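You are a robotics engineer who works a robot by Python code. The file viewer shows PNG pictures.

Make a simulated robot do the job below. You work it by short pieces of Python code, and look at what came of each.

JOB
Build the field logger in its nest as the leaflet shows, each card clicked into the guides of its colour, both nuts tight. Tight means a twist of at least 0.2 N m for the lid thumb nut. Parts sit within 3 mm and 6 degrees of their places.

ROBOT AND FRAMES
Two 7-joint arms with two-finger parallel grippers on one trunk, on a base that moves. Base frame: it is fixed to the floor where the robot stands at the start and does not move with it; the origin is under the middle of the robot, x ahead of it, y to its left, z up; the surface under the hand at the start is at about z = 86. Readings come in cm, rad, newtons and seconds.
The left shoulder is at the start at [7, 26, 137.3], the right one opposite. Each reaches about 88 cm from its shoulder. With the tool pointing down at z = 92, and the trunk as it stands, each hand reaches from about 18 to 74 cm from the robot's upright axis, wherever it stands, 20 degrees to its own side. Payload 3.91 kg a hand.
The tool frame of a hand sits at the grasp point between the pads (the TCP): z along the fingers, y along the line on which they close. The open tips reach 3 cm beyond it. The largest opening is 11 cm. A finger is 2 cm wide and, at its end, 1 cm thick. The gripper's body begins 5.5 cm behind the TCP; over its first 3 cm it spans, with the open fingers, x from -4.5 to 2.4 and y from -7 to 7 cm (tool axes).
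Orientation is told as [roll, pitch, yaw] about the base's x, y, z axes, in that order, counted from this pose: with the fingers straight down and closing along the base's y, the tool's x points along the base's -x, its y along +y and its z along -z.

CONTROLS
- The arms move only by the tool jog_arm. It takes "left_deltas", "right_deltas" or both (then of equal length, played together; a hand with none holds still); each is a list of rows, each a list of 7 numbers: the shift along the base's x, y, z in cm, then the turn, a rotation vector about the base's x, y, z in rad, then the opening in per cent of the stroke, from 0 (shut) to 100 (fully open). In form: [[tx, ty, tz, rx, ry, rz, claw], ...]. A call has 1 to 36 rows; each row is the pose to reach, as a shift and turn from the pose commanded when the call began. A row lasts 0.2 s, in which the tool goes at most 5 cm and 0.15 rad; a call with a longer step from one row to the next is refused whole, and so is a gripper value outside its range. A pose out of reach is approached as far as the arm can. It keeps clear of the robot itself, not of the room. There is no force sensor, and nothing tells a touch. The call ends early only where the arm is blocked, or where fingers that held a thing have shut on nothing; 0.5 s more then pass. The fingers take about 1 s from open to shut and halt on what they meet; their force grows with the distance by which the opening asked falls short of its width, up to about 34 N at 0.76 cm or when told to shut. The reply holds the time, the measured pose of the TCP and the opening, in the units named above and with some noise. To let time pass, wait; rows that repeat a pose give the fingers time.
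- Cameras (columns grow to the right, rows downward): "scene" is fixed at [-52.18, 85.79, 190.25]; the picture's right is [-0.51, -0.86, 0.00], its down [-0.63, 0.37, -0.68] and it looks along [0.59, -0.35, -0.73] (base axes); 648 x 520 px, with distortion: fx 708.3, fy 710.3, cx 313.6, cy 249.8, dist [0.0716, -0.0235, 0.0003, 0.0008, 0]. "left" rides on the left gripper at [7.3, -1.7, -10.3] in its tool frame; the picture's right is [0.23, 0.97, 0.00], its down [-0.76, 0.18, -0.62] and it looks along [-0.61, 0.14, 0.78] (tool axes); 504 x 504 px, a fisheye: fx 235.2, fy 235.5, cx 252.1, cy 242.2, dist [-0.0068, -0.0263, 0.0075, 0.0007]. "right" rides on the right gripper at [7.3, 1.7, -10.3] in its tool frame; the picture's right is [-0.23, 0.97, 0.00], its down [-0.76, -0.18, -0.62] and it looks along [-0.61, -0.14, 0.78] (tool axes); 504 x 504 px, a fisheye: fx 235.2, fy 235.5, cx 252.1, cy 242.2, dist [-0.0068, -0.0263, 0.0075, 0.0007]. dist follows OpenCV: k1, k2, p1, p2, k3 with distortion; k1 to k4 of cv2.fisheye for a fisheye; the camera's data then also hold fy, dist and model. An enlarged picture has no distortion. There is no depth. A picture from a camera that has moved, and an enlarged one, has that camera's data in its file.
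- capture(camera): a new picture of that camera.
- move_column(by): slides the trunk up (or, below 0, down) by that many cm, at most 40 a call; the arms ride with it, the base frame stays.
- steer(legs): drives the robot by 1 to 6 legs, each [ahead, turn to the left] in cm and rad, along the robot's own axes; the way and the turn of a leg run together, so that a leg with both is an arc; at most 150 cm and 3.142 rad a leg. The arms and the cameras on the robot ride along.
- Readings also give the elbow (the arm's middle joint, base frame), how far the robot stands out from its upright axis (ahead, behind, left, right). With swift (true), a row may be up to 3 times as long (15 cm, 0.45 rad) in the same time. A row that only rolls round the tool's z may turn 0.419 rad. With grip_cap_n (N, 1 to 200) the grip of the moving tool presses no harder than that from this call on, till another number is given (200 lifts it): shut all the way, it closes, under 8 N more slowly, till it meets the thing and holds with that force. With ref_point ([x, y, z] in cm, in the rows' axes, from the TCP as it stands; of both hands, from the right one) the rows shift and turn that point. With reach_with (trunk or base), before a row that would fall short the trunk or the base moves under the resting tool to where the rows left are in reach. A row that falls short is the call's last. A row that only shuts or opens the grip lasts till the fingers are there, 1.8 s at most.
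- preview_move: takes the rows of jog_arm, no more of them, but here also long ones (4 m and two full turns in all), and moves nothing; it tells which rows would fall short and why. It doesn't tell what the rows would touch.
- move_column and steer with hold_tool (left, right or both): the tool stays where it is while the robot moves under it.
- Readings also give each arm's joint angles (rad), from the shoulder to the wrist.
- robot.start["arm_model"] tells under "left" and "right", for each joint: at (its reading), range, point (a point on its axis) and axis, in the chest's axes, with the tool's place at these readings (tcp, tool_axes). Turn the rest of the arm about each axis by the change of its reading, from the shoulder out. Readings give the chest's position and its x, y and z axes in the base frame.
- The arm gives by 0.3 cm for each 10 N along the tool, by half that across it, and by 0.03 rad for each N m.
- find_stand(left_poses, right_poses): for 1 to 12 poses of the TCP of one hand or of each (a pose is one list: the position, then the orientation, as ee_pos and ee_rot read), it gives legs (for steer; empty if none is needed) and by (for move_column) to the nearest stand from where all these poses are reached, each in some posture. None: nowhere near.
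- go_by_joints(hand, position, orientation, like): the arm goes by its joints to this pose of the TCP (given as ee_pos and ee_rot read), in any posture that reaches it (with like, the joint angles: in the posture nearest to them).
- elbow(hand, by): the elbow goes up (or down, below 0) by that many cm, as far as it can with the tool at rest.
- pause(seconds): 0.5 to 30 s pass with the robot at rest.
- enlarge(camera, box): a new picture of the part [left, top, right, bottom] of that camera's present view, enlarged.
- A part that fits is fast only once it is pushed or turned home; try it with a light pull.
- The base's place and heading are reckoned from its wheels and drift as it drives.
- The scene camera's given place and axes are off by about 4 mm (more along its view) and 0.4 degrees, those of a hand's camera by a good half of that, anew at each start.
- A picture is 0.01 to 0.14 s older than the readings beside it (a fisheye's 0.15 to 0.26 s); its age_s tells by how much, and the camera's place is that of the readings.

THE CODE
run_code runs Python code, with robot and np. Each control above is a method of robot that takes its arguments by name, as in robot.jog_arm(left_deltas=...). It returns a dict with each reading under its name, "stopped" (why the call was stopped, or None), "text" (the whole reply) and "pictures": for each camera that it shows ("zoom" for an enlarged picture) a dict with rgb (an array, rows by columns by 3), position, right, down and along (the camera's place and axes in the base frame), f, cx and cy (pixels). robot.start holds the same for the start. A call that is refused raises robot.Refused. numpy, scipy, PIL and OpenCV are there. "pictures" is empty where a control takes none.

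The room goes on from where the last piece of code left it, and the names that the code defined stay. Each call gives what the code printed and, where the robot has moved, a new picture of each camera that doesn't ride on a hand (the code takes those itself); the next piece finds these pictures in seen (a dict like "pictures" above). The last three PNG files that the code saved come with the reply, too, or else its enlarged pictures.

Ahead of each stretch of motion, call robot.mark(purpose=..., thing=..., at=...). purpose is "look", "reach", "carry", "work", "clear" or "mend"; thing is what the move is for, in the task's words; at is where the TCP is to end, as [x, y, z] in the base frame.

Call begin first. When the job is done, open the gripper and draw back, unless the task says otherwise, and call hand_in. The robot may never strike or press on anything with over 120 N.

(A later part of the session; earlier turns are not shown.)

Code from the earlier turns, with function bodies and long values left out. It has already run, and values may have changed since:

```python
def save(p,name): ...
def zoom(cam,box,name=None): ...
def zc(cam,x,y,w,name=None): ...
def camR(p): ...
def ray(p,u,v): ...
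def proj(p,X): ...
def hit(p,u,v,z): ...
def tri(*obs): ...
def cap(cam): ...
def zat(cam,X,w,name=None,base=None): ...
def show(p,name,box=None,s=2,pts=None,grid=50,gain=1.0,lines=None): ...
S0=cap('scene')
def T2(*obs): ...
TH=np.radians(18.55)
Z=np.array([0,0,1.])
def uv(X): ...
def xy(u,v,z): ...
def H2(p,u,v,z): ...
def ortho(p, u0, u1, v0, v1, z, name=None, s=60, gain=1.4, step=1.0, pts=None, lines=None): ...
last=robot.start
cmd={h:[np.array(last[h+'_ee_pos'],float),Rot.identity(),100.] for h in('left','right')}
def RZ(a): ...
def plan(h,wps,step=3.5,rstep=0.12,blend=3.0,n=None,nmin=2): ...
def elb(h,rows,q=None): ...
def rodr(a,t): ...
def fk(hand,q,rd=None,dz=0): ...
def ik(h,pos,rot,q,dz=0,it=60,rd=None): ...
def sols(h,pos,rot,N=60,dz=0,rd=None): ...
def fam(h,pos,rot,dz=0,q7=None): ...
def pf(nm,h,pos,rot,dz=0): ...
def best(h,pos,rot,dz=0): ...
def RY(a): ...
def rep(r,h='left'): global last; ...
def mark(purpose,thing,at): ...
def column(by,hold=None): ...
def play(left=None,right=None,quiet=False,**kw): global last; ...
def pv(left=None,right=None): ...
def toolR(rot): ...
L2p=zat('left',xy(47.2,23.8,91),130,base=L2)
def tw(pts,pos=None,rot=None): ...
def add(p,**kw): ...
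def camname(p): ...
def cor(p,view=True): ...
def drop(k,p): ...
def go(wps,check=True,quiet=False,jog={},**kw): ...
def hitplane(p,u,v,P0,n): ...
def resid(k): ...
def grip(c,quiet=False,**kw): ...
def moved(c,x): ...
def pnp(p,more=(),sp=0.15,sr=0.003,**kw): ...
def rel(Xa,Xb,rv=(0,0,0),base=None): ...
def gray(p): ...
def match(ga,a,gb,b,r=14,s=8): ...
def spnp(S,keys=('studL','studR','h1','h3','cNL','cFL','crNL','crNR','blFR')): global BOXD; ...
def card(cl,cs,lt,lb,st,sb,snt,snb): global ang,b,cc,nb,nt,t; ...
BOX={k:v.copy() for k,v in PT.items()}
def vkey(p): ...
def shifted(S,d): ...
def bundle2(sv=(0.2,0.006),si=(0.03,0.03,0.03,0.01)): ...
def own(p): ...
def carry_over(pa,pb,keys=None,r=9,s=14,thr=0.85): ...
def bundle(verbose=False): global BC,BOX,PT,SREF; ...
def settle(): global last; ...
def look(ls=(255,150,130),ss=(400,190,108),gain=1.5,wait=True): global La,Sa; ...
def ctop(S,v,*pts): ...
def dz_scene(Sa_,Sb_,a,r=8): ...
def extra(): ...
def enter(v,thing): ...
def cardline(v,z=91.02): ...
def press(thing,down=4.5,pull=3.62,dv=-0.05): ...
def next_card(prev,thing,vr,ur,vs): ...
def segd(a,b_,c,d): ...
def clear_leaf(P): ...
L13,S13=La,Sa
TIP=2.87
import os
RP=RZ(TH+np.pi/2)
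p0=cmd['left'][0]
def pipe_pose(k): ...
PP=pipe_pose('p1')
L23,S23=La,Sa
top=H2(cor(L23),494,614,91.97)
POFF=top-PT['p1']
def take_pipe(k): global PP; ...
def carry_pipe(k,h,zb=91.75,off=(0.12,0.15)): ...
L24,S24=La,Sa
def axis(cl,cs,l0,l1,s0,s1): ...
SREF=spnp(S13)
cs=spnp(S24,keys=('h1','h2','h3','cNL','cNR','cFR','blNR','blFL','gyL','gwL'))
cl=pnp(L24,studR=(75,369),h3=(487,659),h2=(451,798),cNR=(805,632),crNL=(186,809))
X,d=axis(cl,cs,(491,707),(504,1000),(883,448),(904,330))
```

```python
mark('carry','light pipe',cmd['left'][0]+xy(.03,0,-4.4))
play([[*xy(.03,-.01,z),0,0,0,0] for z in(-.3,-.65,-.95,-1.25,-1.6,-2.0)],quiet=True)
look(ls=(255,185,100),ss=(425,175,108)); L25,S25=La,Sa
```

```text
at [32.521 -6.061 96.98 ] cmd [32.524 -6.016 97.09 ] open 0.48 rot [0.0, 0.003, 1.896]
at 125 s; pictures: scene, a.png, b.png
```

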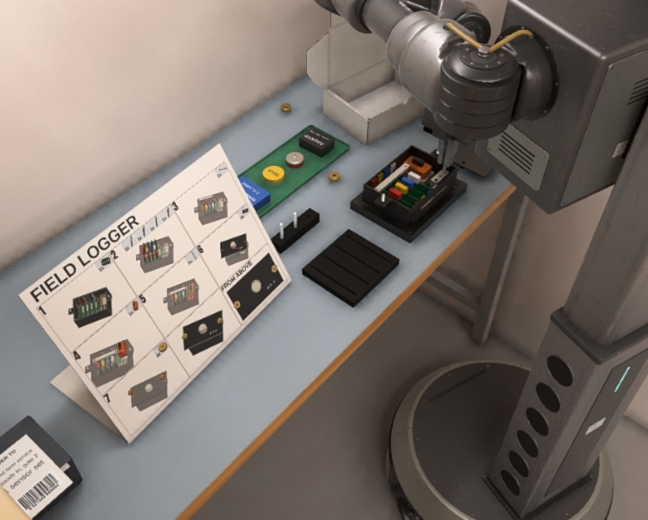

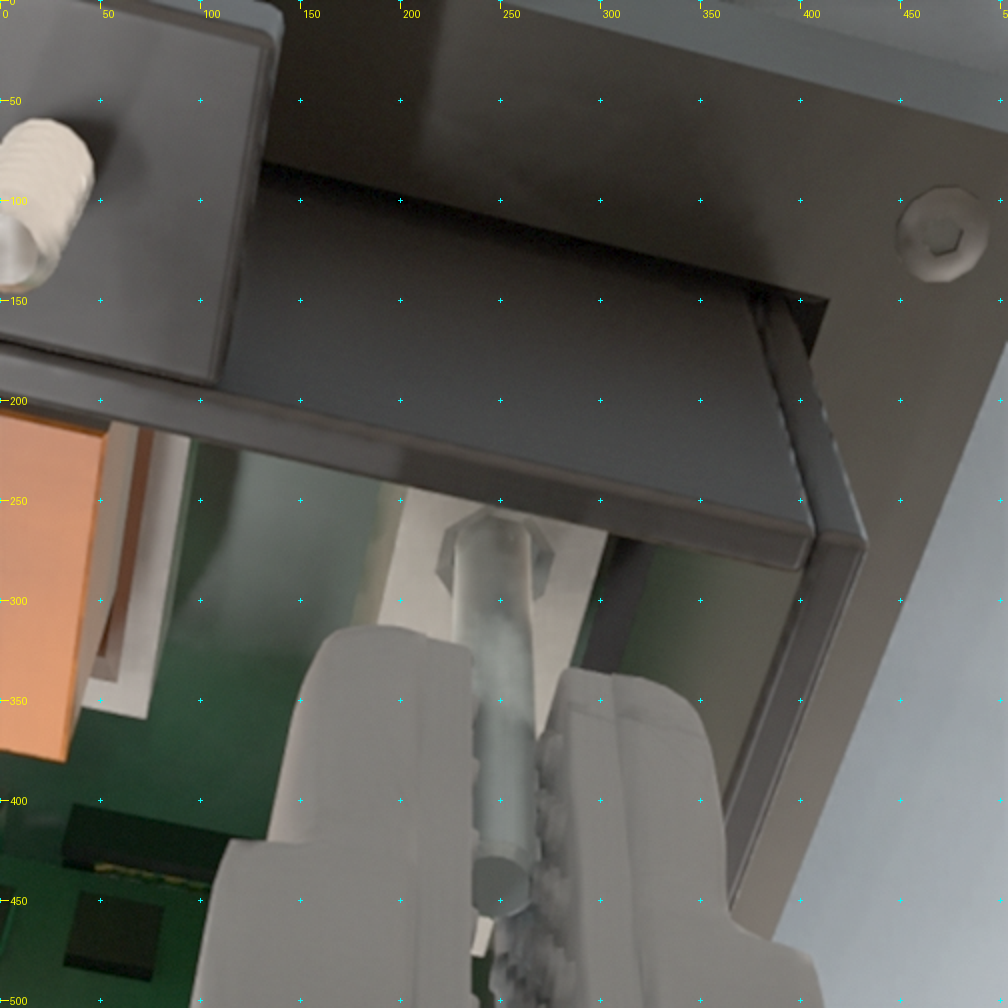

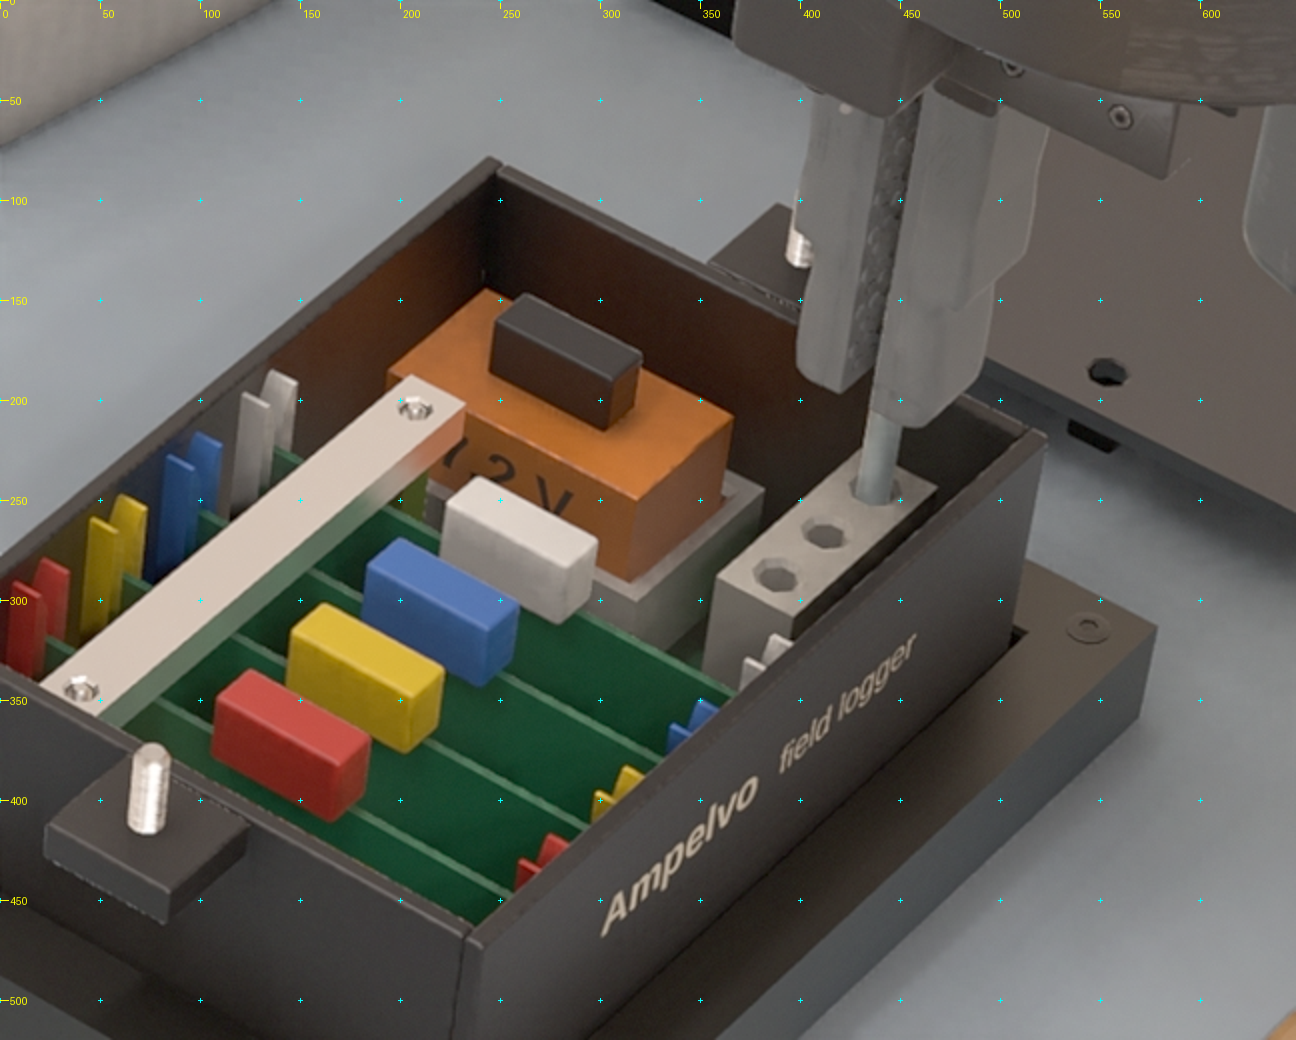

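```python
mark('carry','light pipe',cmd['left'][0]-Z*2.4)
play([[0,0,z,0,0,0,0] for z in(-.4,-.9,-1.4,-1.8,-2.15,-2.4)],quiet=True)
look(ls=(255,185,100),ss=(425,175,108)); L26,S26=La,Sa
def drop_px(Sa_,Sb_,a,dz,r=9):
    a=(np.array(a)+.5)/2-.5; m,sc=match(gray(Sa_),a,gray(Sb_),a+np.array([-3.4,22])*dz,r=r,s=14); print('went down',None if m is None else (m-a)[1]/22,'asked',dz,'score',sc)
drop_px(S25,S26,(845,385),2.4); drop_px(S25,S26,(1120,118),2.4); print((proj(cs,BOX['h3']+Z*2)-proj(cs,BOX['h3']+Z*3)))
```

```text
at [32.559 -6.169 94.77 ] cmd [32.524 -6.016 94.69 ] open 0.48 rot [0.0, 0.003, 1.896]
went down 2.1554557383060455 asked 2.4 score 0.7499571
went down 2.500859464518726 asked 2.4 score 0.9207492
[[-3.918 22.171]]
at 127 s; pictures: scene, a.png, b.png
```

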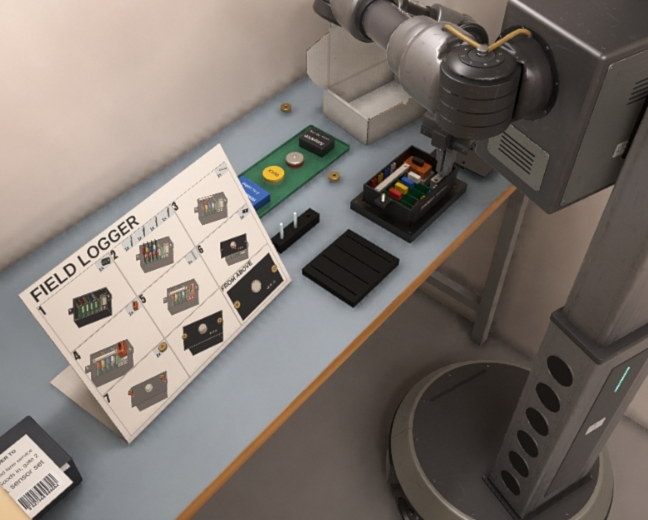

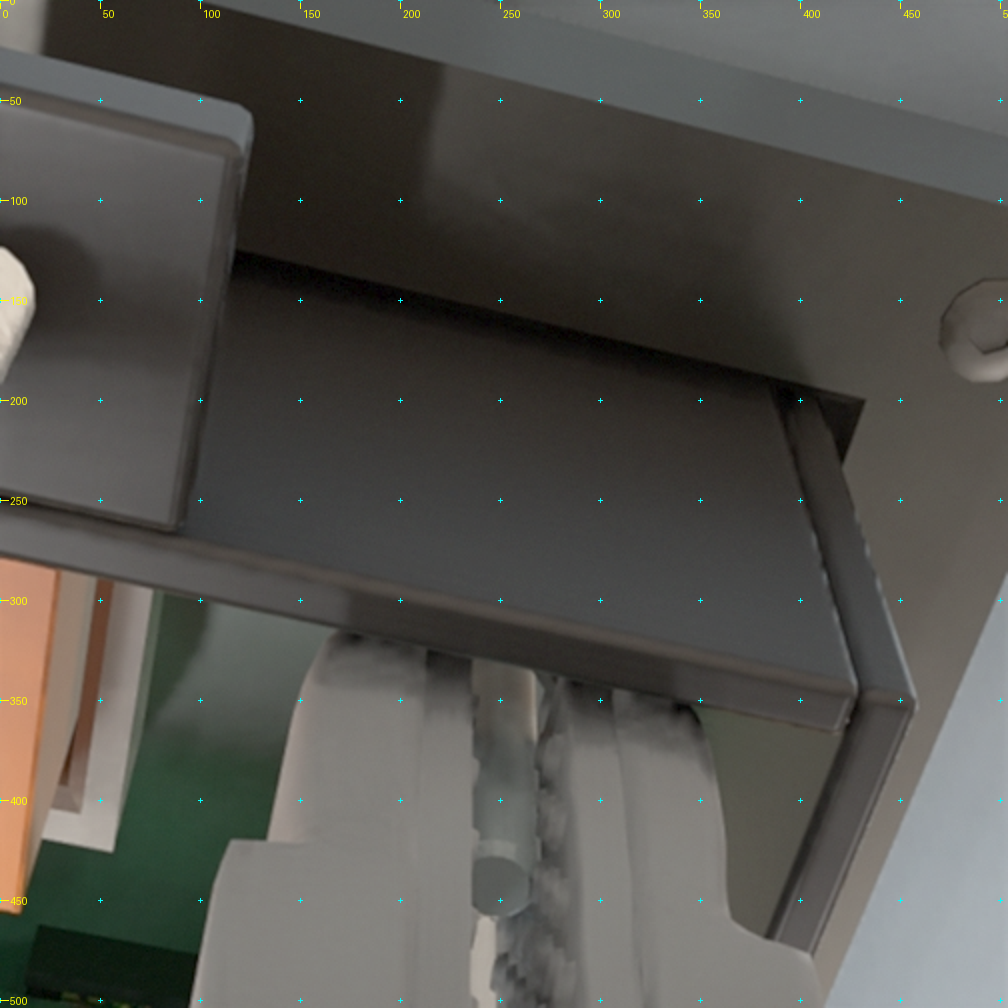

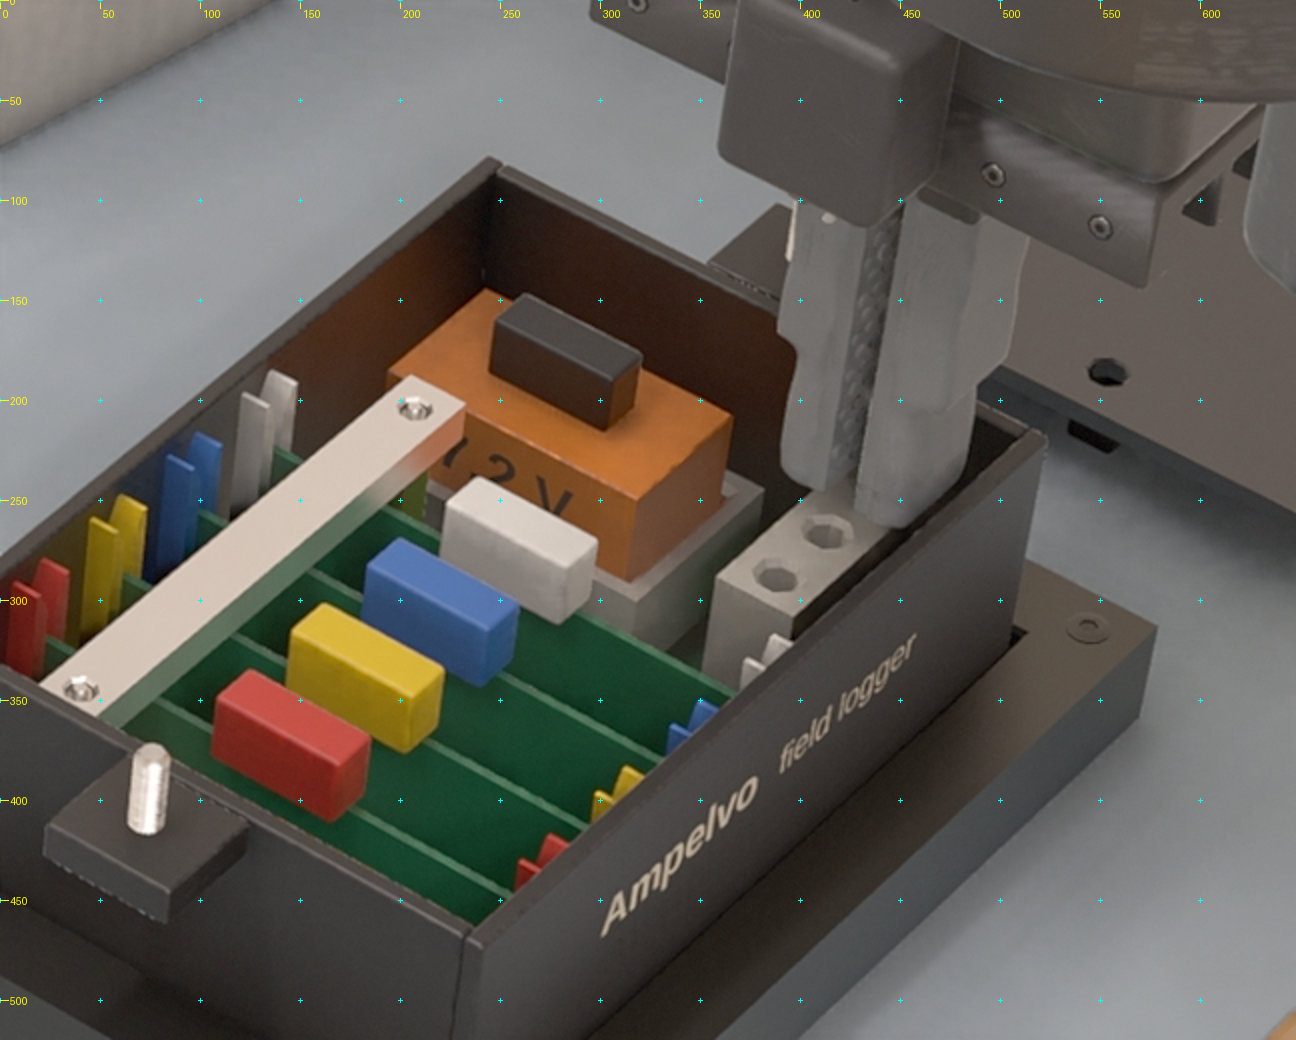

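```python
mark('work','light pipe',cmd['left'][0]-Z*.4)
play([[0,0,z,0,0,0,0] for z in(-.2,-.4)],quiet=True)
look(ls=(255,185,100),ss=(425,175,108)); L27,S27=La,Sa
drop_px(S26,S27,(1100,227),.2); drop_px(S26,S27,(900,520),.2); dz_scene(L26,L27,(500,885),r=14)
os.remove('b.png')
```

```text
at [32.534 -6.15  94.47 ] cmd [32.524 -6.016 94.29 ] open 0.48 rot [0.0, 0.003, 1.896]
went down 0.276264219798825 asked 0.2 score 0.9414706
went down 0.23271014168858528 asked 0.2 score 0.9397493
moved px [ 0.04  -0.067] score 0.9946767 (1 cm down = 21.5 px)
at 128 s; pictures: scene, a.png
```

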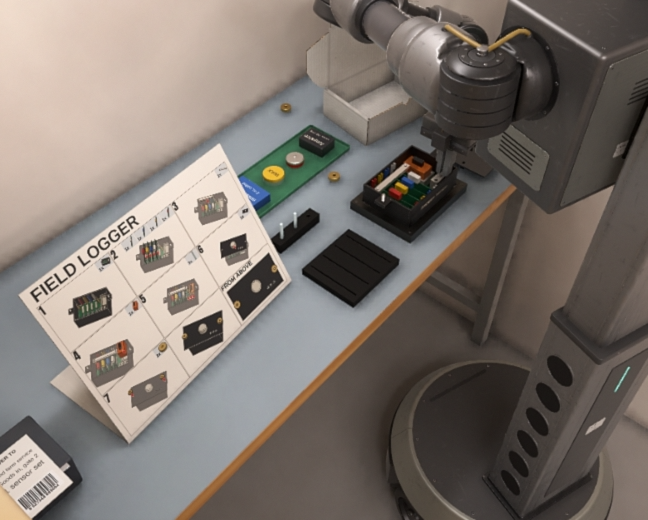

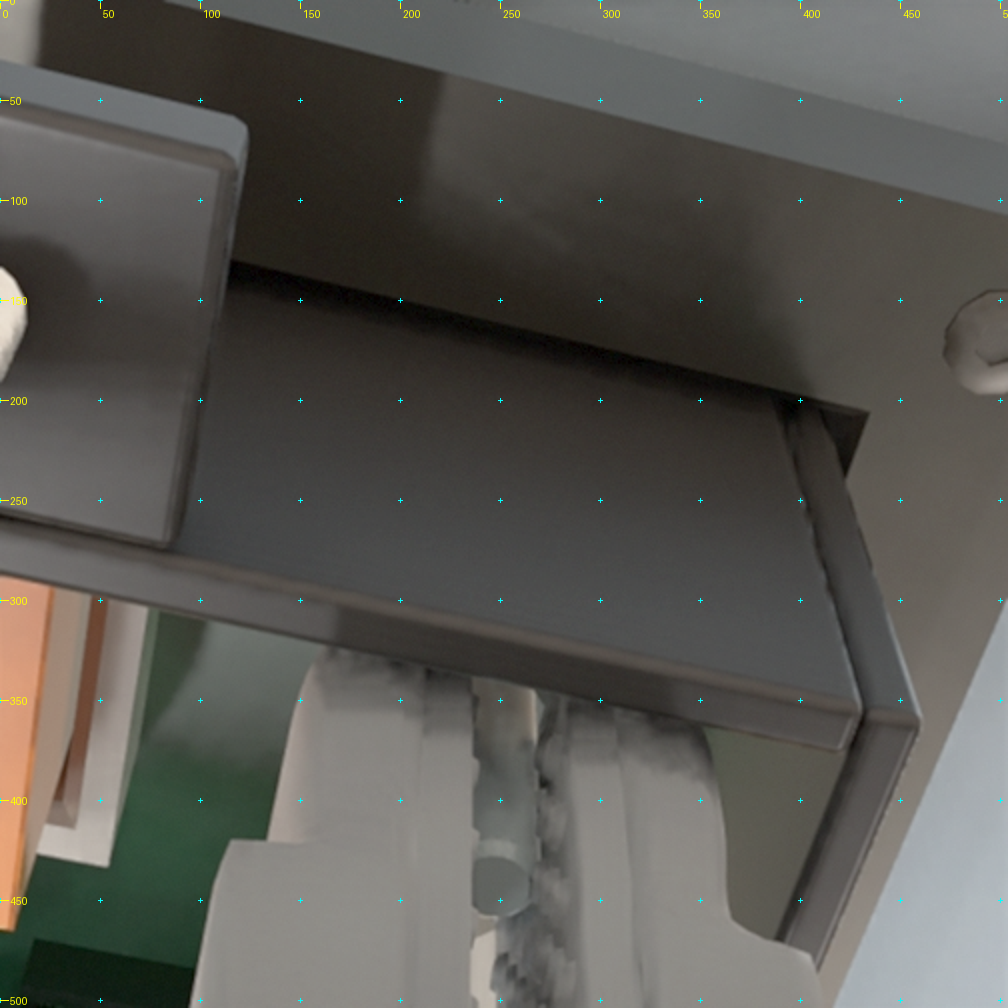

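```python
play([[0,0,z,0,0,0,0] for z in(-.15,-.3)],quiet=True)
look(ls=(255,185,100),ss=(425,175,108)); L28,S28=La,Sa
drop_px(S27,S28,(1098,239),.1); drop_px(S27,S28,(898,530),.1); dz_scene(L27,L28,(500,885),r=14)
os.remove('b.png'); os.remove('a.png')
```

```text
at [32.512 -6.153 94.46 ] cmd [32.524 -6.016 93.99 ] open 0.48 rot [-0.003, 0.002, 1.898]
went down 0.03984453156590462 asked 0.1 score 0.94679433
went down 0.005495303056456826 asked 0.1 score 0.9974944
moved px [ 0.109 -0.025] score 0.99358165 (1 cm down = 21.5 px)
at 129 s; pictures: scene, 328_zoom.png, 329_zoom.png
```

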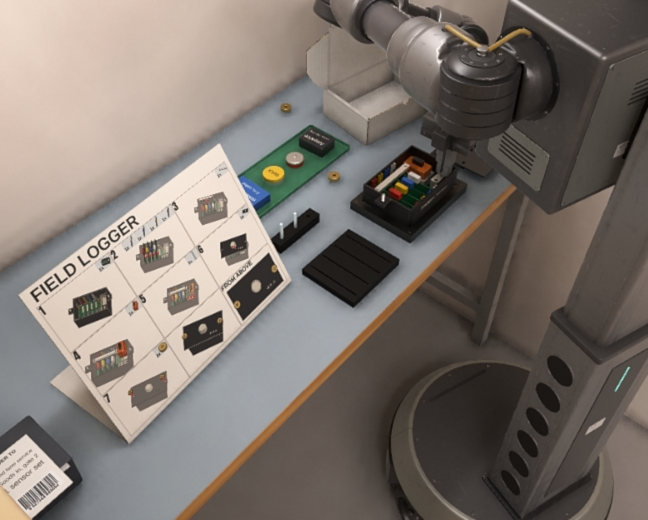

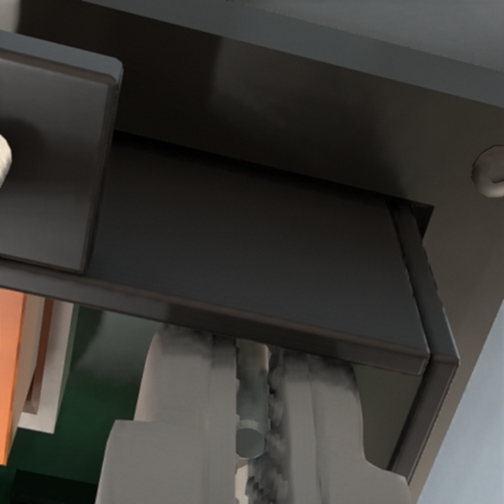

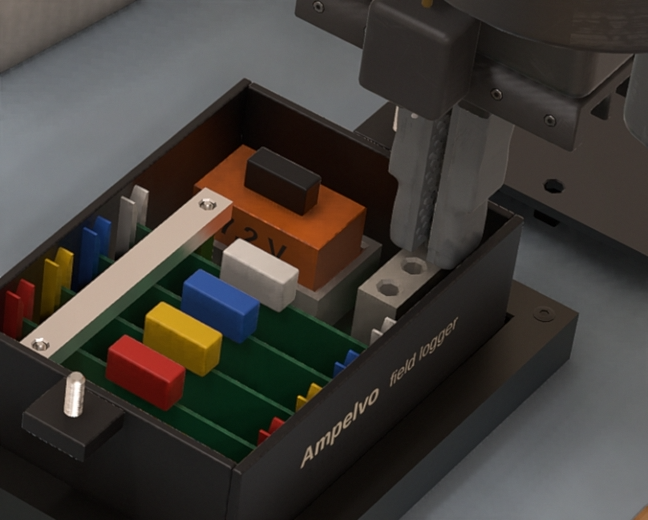

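```python
def next_pipe(k,h):
    mark('clear','light pipe',cmd['left'][0]+Z*4)
    dz=94.5-cmd['left'][0][2]
    play([[0,0,dz,0,0,0,0],[0,0,dz,0,0,0,9.5],[0,0,dz,0,0,0,9.5]],quiet=True); assert last['left_opening']>0.85
    p0=cmd['left'][0]; P=take_pipe(k)
    mark('reach','light pipe',P)
    go([(p0+Z*2.2,RP,9.5),(p0+Z*5,RP,12),(xy(44,17,99.3),RP,18),(P+Z*4.5,RP,18),(P,RP,18)],step=3.0,blend=1.5,quiet=True)
    grip(0); assert .35<last['left_opening']<.7
    carry_pipe(k,h,zb=91.45,off=(0.15,0.14))
next_pipe('p2','h2'); L29,S29=La,Sa
```

```text
stopped None | t 135.5 | uv [47.404 24.397 93.37 ] cmd [47.433 24.344 93.444] rot [-0.001, -0.002, 1.894] cmd [0.    0.    1.895] open 0.48
   q [1.536, 1.021, -2.124, 2.117, -1.068, -0.307, -1.794] elbow [ 45.557  44.857 131.55 ] chest [-0.03, 0.03, 133.8]
    left joints allow a turn about the tool's z of [1.222, -4.712]
at [32.67  -4.613 98.76 ] cmd [32.528 -4.51  98.794] open 0.47 rot [-0.001, -0.002, 1.894]
at 140 s; pictures: scene, a.png, b.png
```

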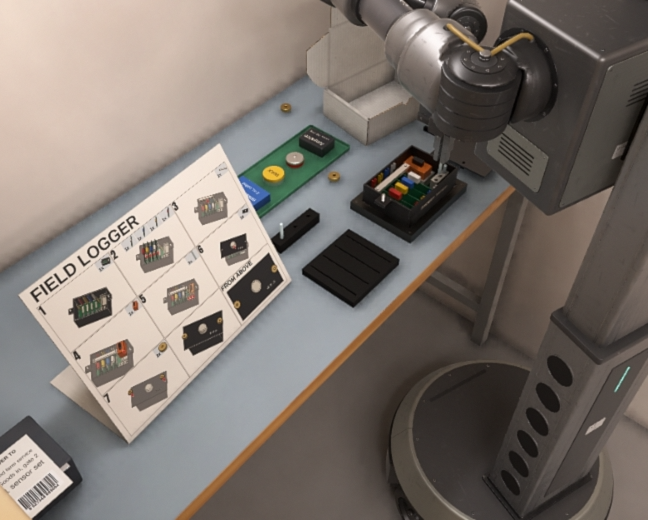

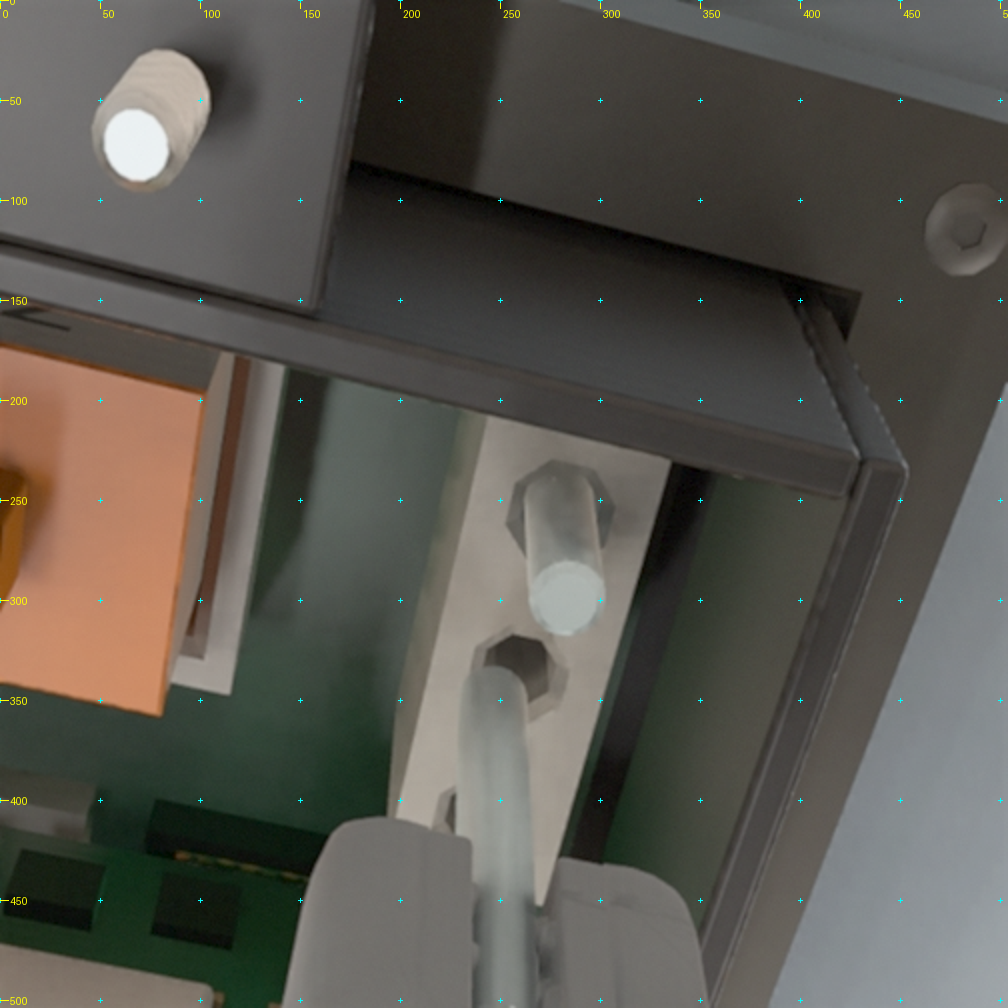

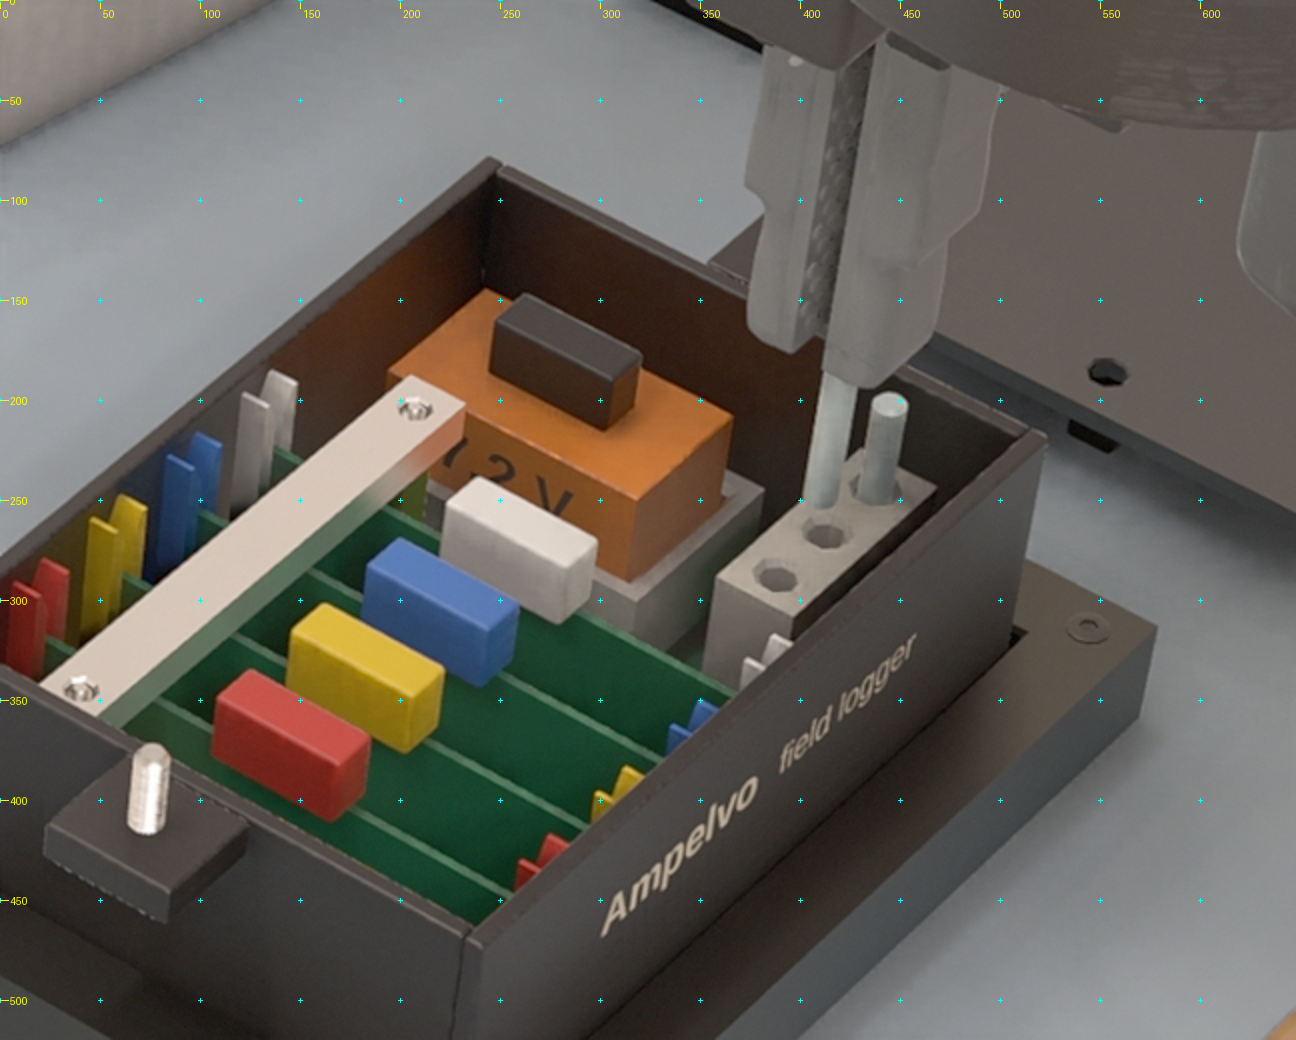

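```python
SK=('h1','h2','h3','cNL','cNR','cFR','blNR','blFL','gyL','gwL')
cs=spnp(S29,keys=SK)
cl=pnp(L29,studR=(136,145),h3=(561,513),h2=(521,675),cNR=(908,468),crNL=(231,695))
X,d=axis(cl,cs,(493,698),(505,1000),(821,497),(839,385)); print('pipe 1 top',uv(T2((cl,566,601),(cs,890,402))[0]))
def put_pipe(X,h):
    dl=(BOX[h]-X)*[1,1,0]; print('shift',uv(dl)); assert np.linalg.norm(dl)<0.4 and 91.4<X[2]<92.3
    Lb=zc('left',255,185,100); hgt=X[2]-91.13
    mark('carry','light pipe',cmd['left'][0]+dl-Z*(hgt+3.6))
    play([[*(dl*f_+Z*z),0,0,0,0] for f_,z in((.7,-.05),(1,-hgt*.4),(1,-hgt*.75),(1,-hgt-.15),(1,-hgt-.5),(1,-hgt-.9))],quiet=True)
    La_=zc('left',255,185,100); a=np.array([250,435]); m,sc=match(gray(Lb),a,gray(La_),a,r=16,s=14); print('pipe slip px',m-a,sc,'lag',last['left_ee_pos'][2]-cmd['left'][0][2])
    assert np.linalg.norm(m-a)<1.5 and last['left_ee_pos'][2]-cmd['left'][0][2]<0.25
    mark('work','light pipe',cmd['left'][0]-Z*2.7)
    play([[0,0,z,0,0,0,0] for z in(-.4,-.9,-1.4,-1.9,-2.3,-2.6,-2.9,-3.1)],quiet=True)
    look(ls=(255,185,100),ss=(425,175,108))
put_pipe(X,'h2')
```

```text
box moved du,dv,dyaw [ 0.066  0.072 -0.001] ['h1', 'h2', 'cFR', 'blNR', 'blFL', 'gyL', 'gwL'] rms px 0.18568505070631183
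pnp left shift uv [ 0.021 -0.271 -0.185] rot [ 5.032 -1.276 -4.097] res [ 1.7 -1.6  0.6  2.5 -1.5  2.2 -1.3 -2.2  0.  -0.3]
end [32.618 -4.992 91.784] [0.019 0.019] lean du/dz,dv/dz [-0.04   0.091]
pipe 1 top [32.387 -6.478 93.117]
shift [-0.24   0.043 -0.   ]
pipe slip px [-0.779 -1.916] 0.7083573 lag -0.18982957071659712
Traceback (most recent call last):
  File "code90", line 16, in <module>
    put_pipe(X,'h2')
    ~~~~~~~~^^^^^^^^
  File "code90", line 12, in put_pipe
    assert np.linalg.norm(m-a)<1.5 and last['left_ee_pos'][2]-cmd['left'][0][2]<0.25
           ^^^^^^^^^^^^^^^^^^^^^^^^^^^^^^^^^^^^^^^^^^^^^^^^^^^^^^^^^^^^^^^^^^^^^^^^^
AssertionError
at 141 s; pictures: scene, 341_zoom.png, 343_zoom.png
```

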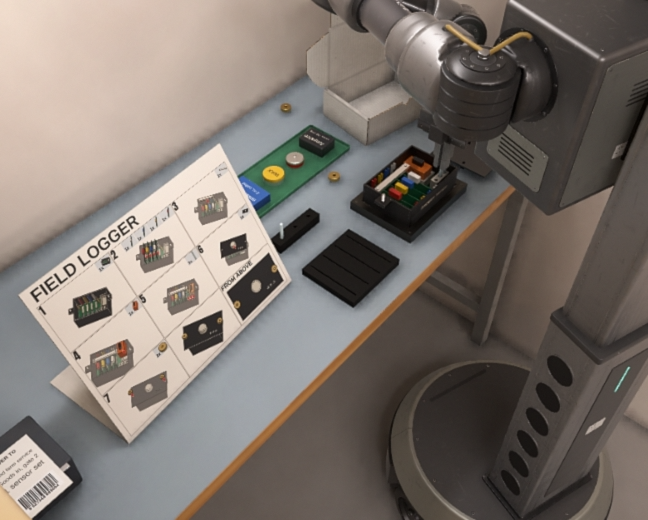

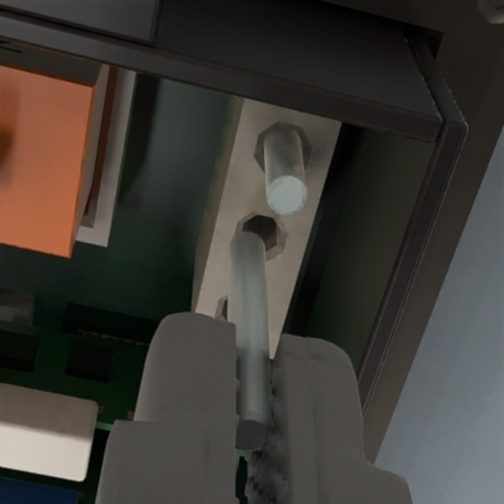

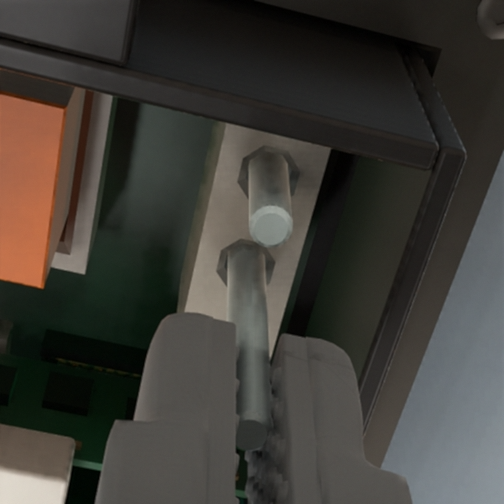

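```python
def home_pipe():
    mark('work','light pipe',cmd['left'][0]-Z*2.7)
    play([[0,0,z,0,0,0,0] for z in(-.4,-.9,-1.4,-1.9,-2.3,-2.6,-2.9,-3.1)],quiet=True)
    look(ls=(255,185,100),ss=(425,175,108))
home_pipe(); os.remove('b.png')
```

```text
at [32.388 -4.635 94.44 ] cmd [32.288 -4.467 94.14 ] open 0.48 rot [-0.004, 0.001, 1.894]
at 143 s; pictures: scene, a.png
```

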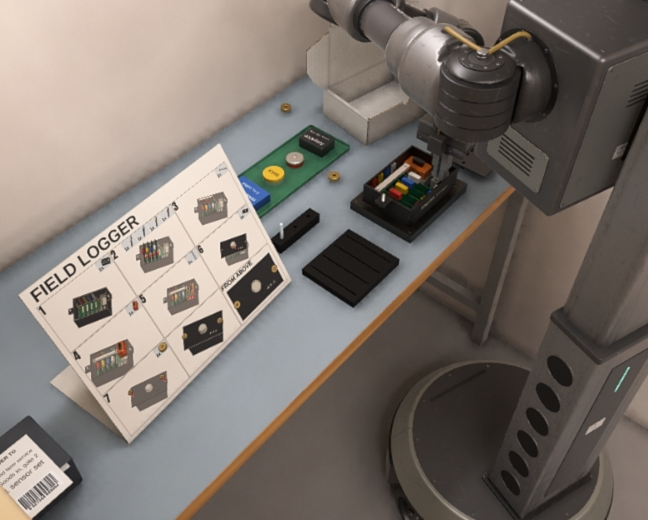

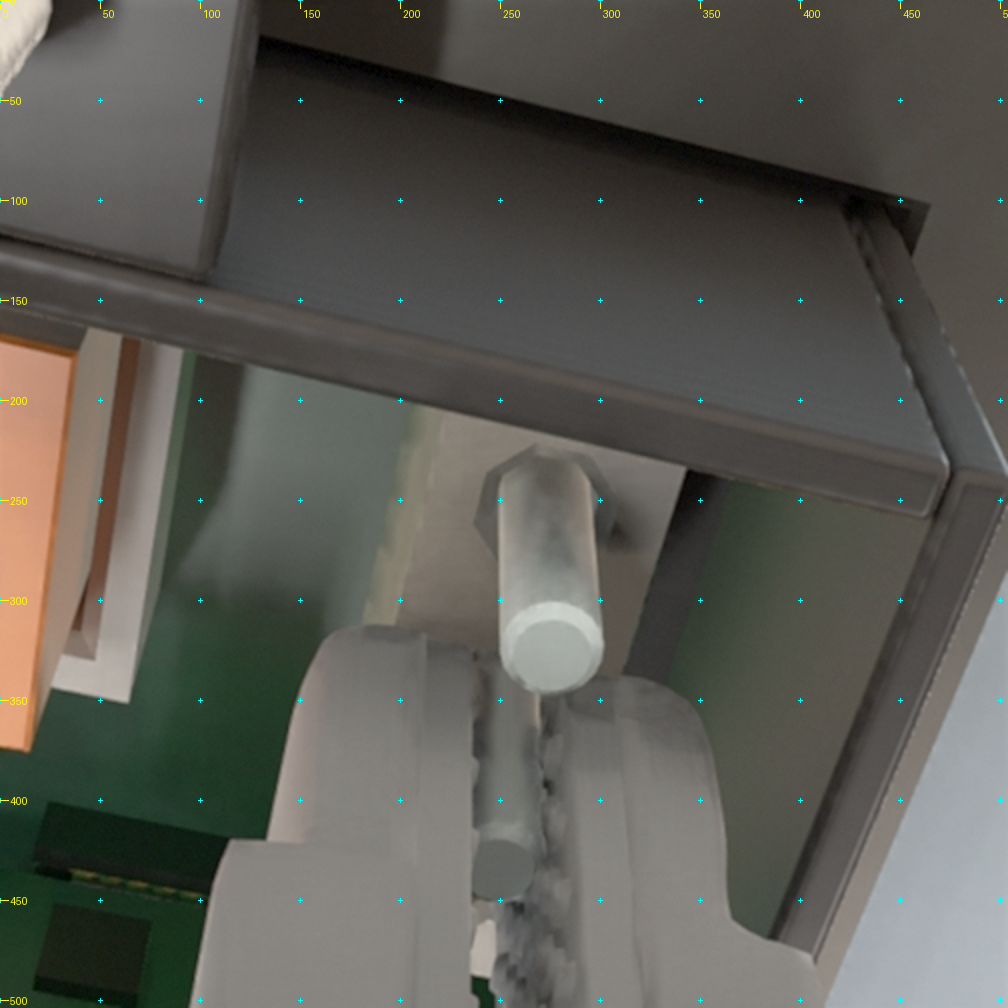

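```python
P=take_pipe('p3'); q,e,Pj=ik('left',P,RP,[1.536,1.021,-2.124,2.117,-1.068,-0.307,-1.794]); print(q,clear_leaf(Pj))
e0=T2((cor(L2p),647,620),(cor(S0),582.5,562.5))[0]; print('leaflet foot',uv(e0))
assert clear_leaf(Pj)>8 and uv(e0)[1]>33.6
def carry_pipe(k,h,zb=91.45,off=None):
    bot=(PT[k]+POFF)*[1,1,0]+Z*86.1
    hov=rel(bot,BOX[h]*[1,1,0]+xy(0.0,0.16,zb))
    mark('carry','light pipe',hov[0]-Z*4.3)
    go([(cmd['left'][0]+Z*4.5,RP),(xy(42,13,103),RP),(hov[0]*[1,1,0]+xy(.7,2,102.5),RP),hov],step=3.2,blend=1.8,quiet=True)
    look(ls=(255,165,100),ss=(425,175,108))
next_pipe('p3','h1'); L30,S30=La,Sa
```

```text
[ 1.551  1.136 -2.14   2.1   -1.054 -0.291 -1.929] 8.734779739543214
leaflet foot [39.447 34.009 86.289]
stopped None | t 149.4 | uv [47.422 28.315 93.32 ] cmd [47.427 28.344 93.443] rot [-0.001, 0.0, 1.896] cmd [0.    0.    1.895] open 0.49
   q [1.56, 1.131, -2.161, 2.101, -1.04, -0.295, -1.923] elbow [ 42.623  47.899 131.75 ] chest [0.01, 0.06, 133.87]
    left joints allow a turn about the tool's z of [1.047, -4.887]
at [32.382 -3.208 98.58 ] cmd [32.369 -2.992 98.793] open 0.48 rot [0.002, 0.0, 1.896]
at 154 s; pictures: scene, a.png, b.png
```

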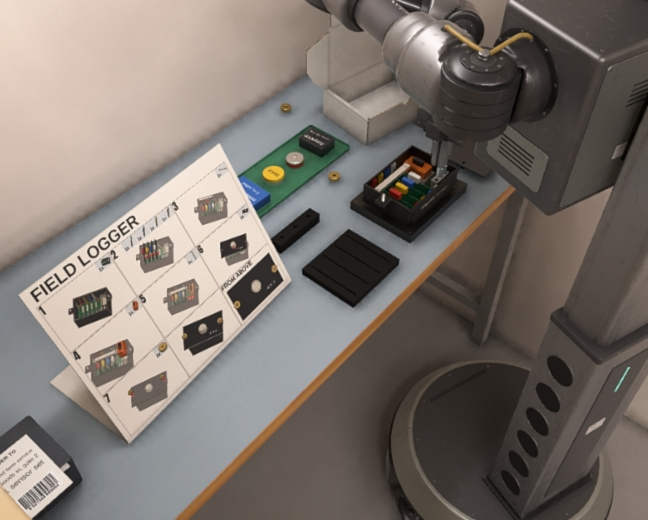

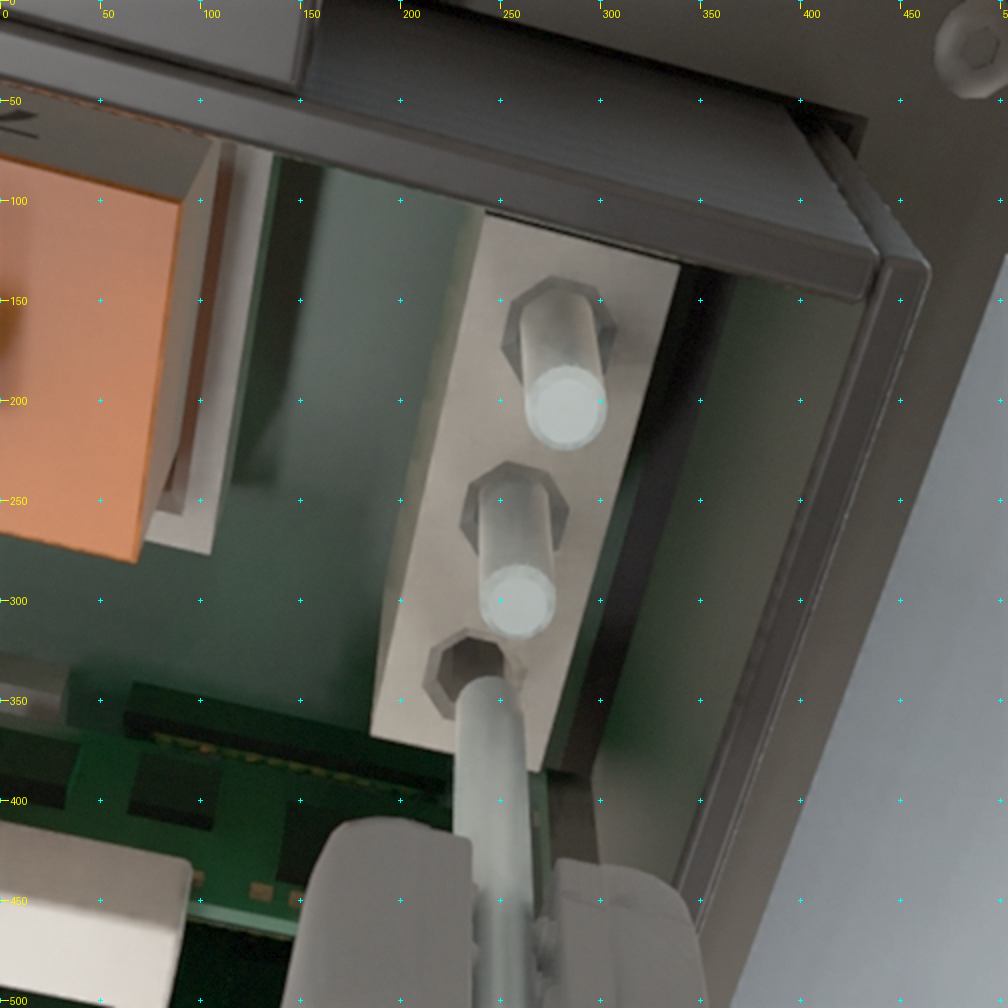

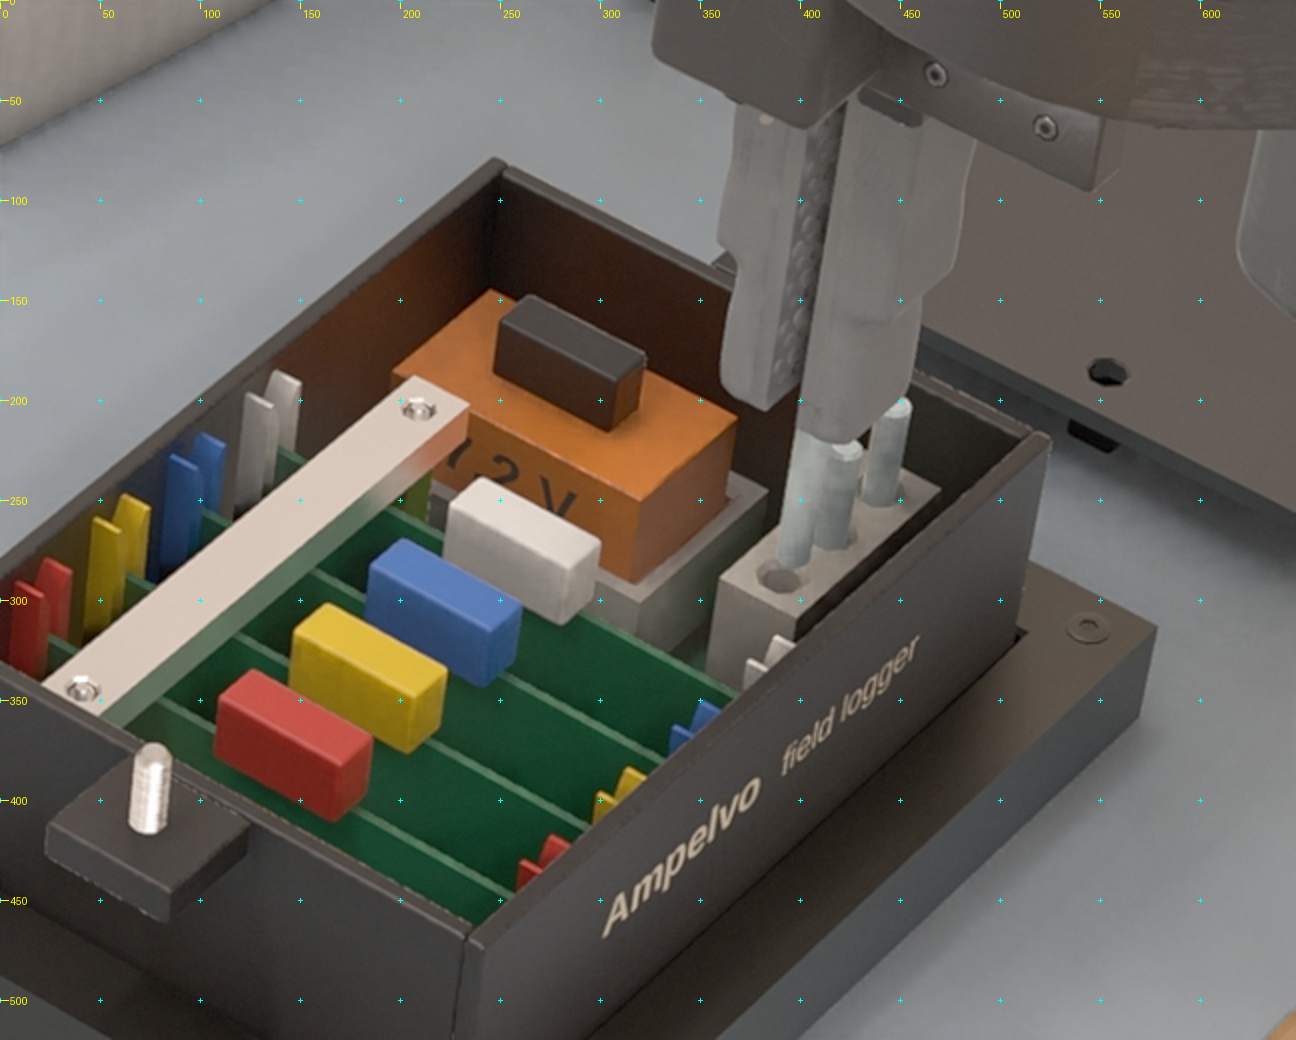

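```python
cs=spnp(S30,keys=SK)
cl=pnp(L30,h3=(559,336),h2=(515,513),h1=(474,675),cNR=(932,266),crNL=(210,554),blFL=(371,735),blNL=(540,772),blFR=(485,213),blNR=(681,266))
X,d=axis(cl,cs,(489,707),(503,1000),(794,556),(815,440)); print('pipe tops',uv(T2((cl,565,411),(cs,895,406))[0]),uv(T2((cl,517,605),(cs,844,449))[0]))
dl=(BOX['h1']-X)*[1,1,0]; print('shift',uv(dl)); assert np.linalg.norm(dl)<0.4 and 91.4<X[2]<92.3
hgt=X[2]-91.13
mark('carry','light pipe',cmd['left'][0]+dl-Z*(hgt+3.6))
play([[*(dl*f_+Z*z),0,0,0,0] for f_,z in((.7,-.05),(1,-hgt*.4),(1,-hgt*.75),(1,-hgt-.15),(1,-hgt-.5),(1,-hgt-.9))])
zc('left',255,185,100,'a.png');
```

```text
box moved du,dv,dyaw [ 0.017  0.05  -0.004] ['cFR', 'blNR', 'blFL', 'gyL', 'gwL'] rms px 0.16867834759618394
pnp left shift uv [-0.112 -0.27  -0.213] rot [-0.248  1.816  3.794] res [-0.8  2.4 -2.3  5.5 -0.7  4.9 -5.  -1.4 -1.6  0.1  1.9 -3.1  1.  -2.2  3.7 -1.4  4.2 -4.6]
end [32.212 -3.482 91.688] [0.021 0.021] lean du/dz,dv/dz [-0.018  0.015]
pipe tops [32.365 -6.465 93.085] [32.368 -4.944 93.08 ]
shift [ 0.156  0.03  -0.   ]
stopped None | t 155.0 | uv [32.537 -3.155 97.2  ] cmd [32.525 -2.962 97.335] rot [0.006, 0.002, 1.894] cmd [0.    0.    1.895] open 0.49
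   q [1.56, 0.049, -2.012, 2.243, -1.215, -0.276, -0.672] elbow [ 50.572   9.6   132.23 ] chest [-0.02, 0.01, 133.86]
    left joints allow a turn about the tool's z of [2.269, -3.665]
at 155 s; pictures: scene, a.png
```

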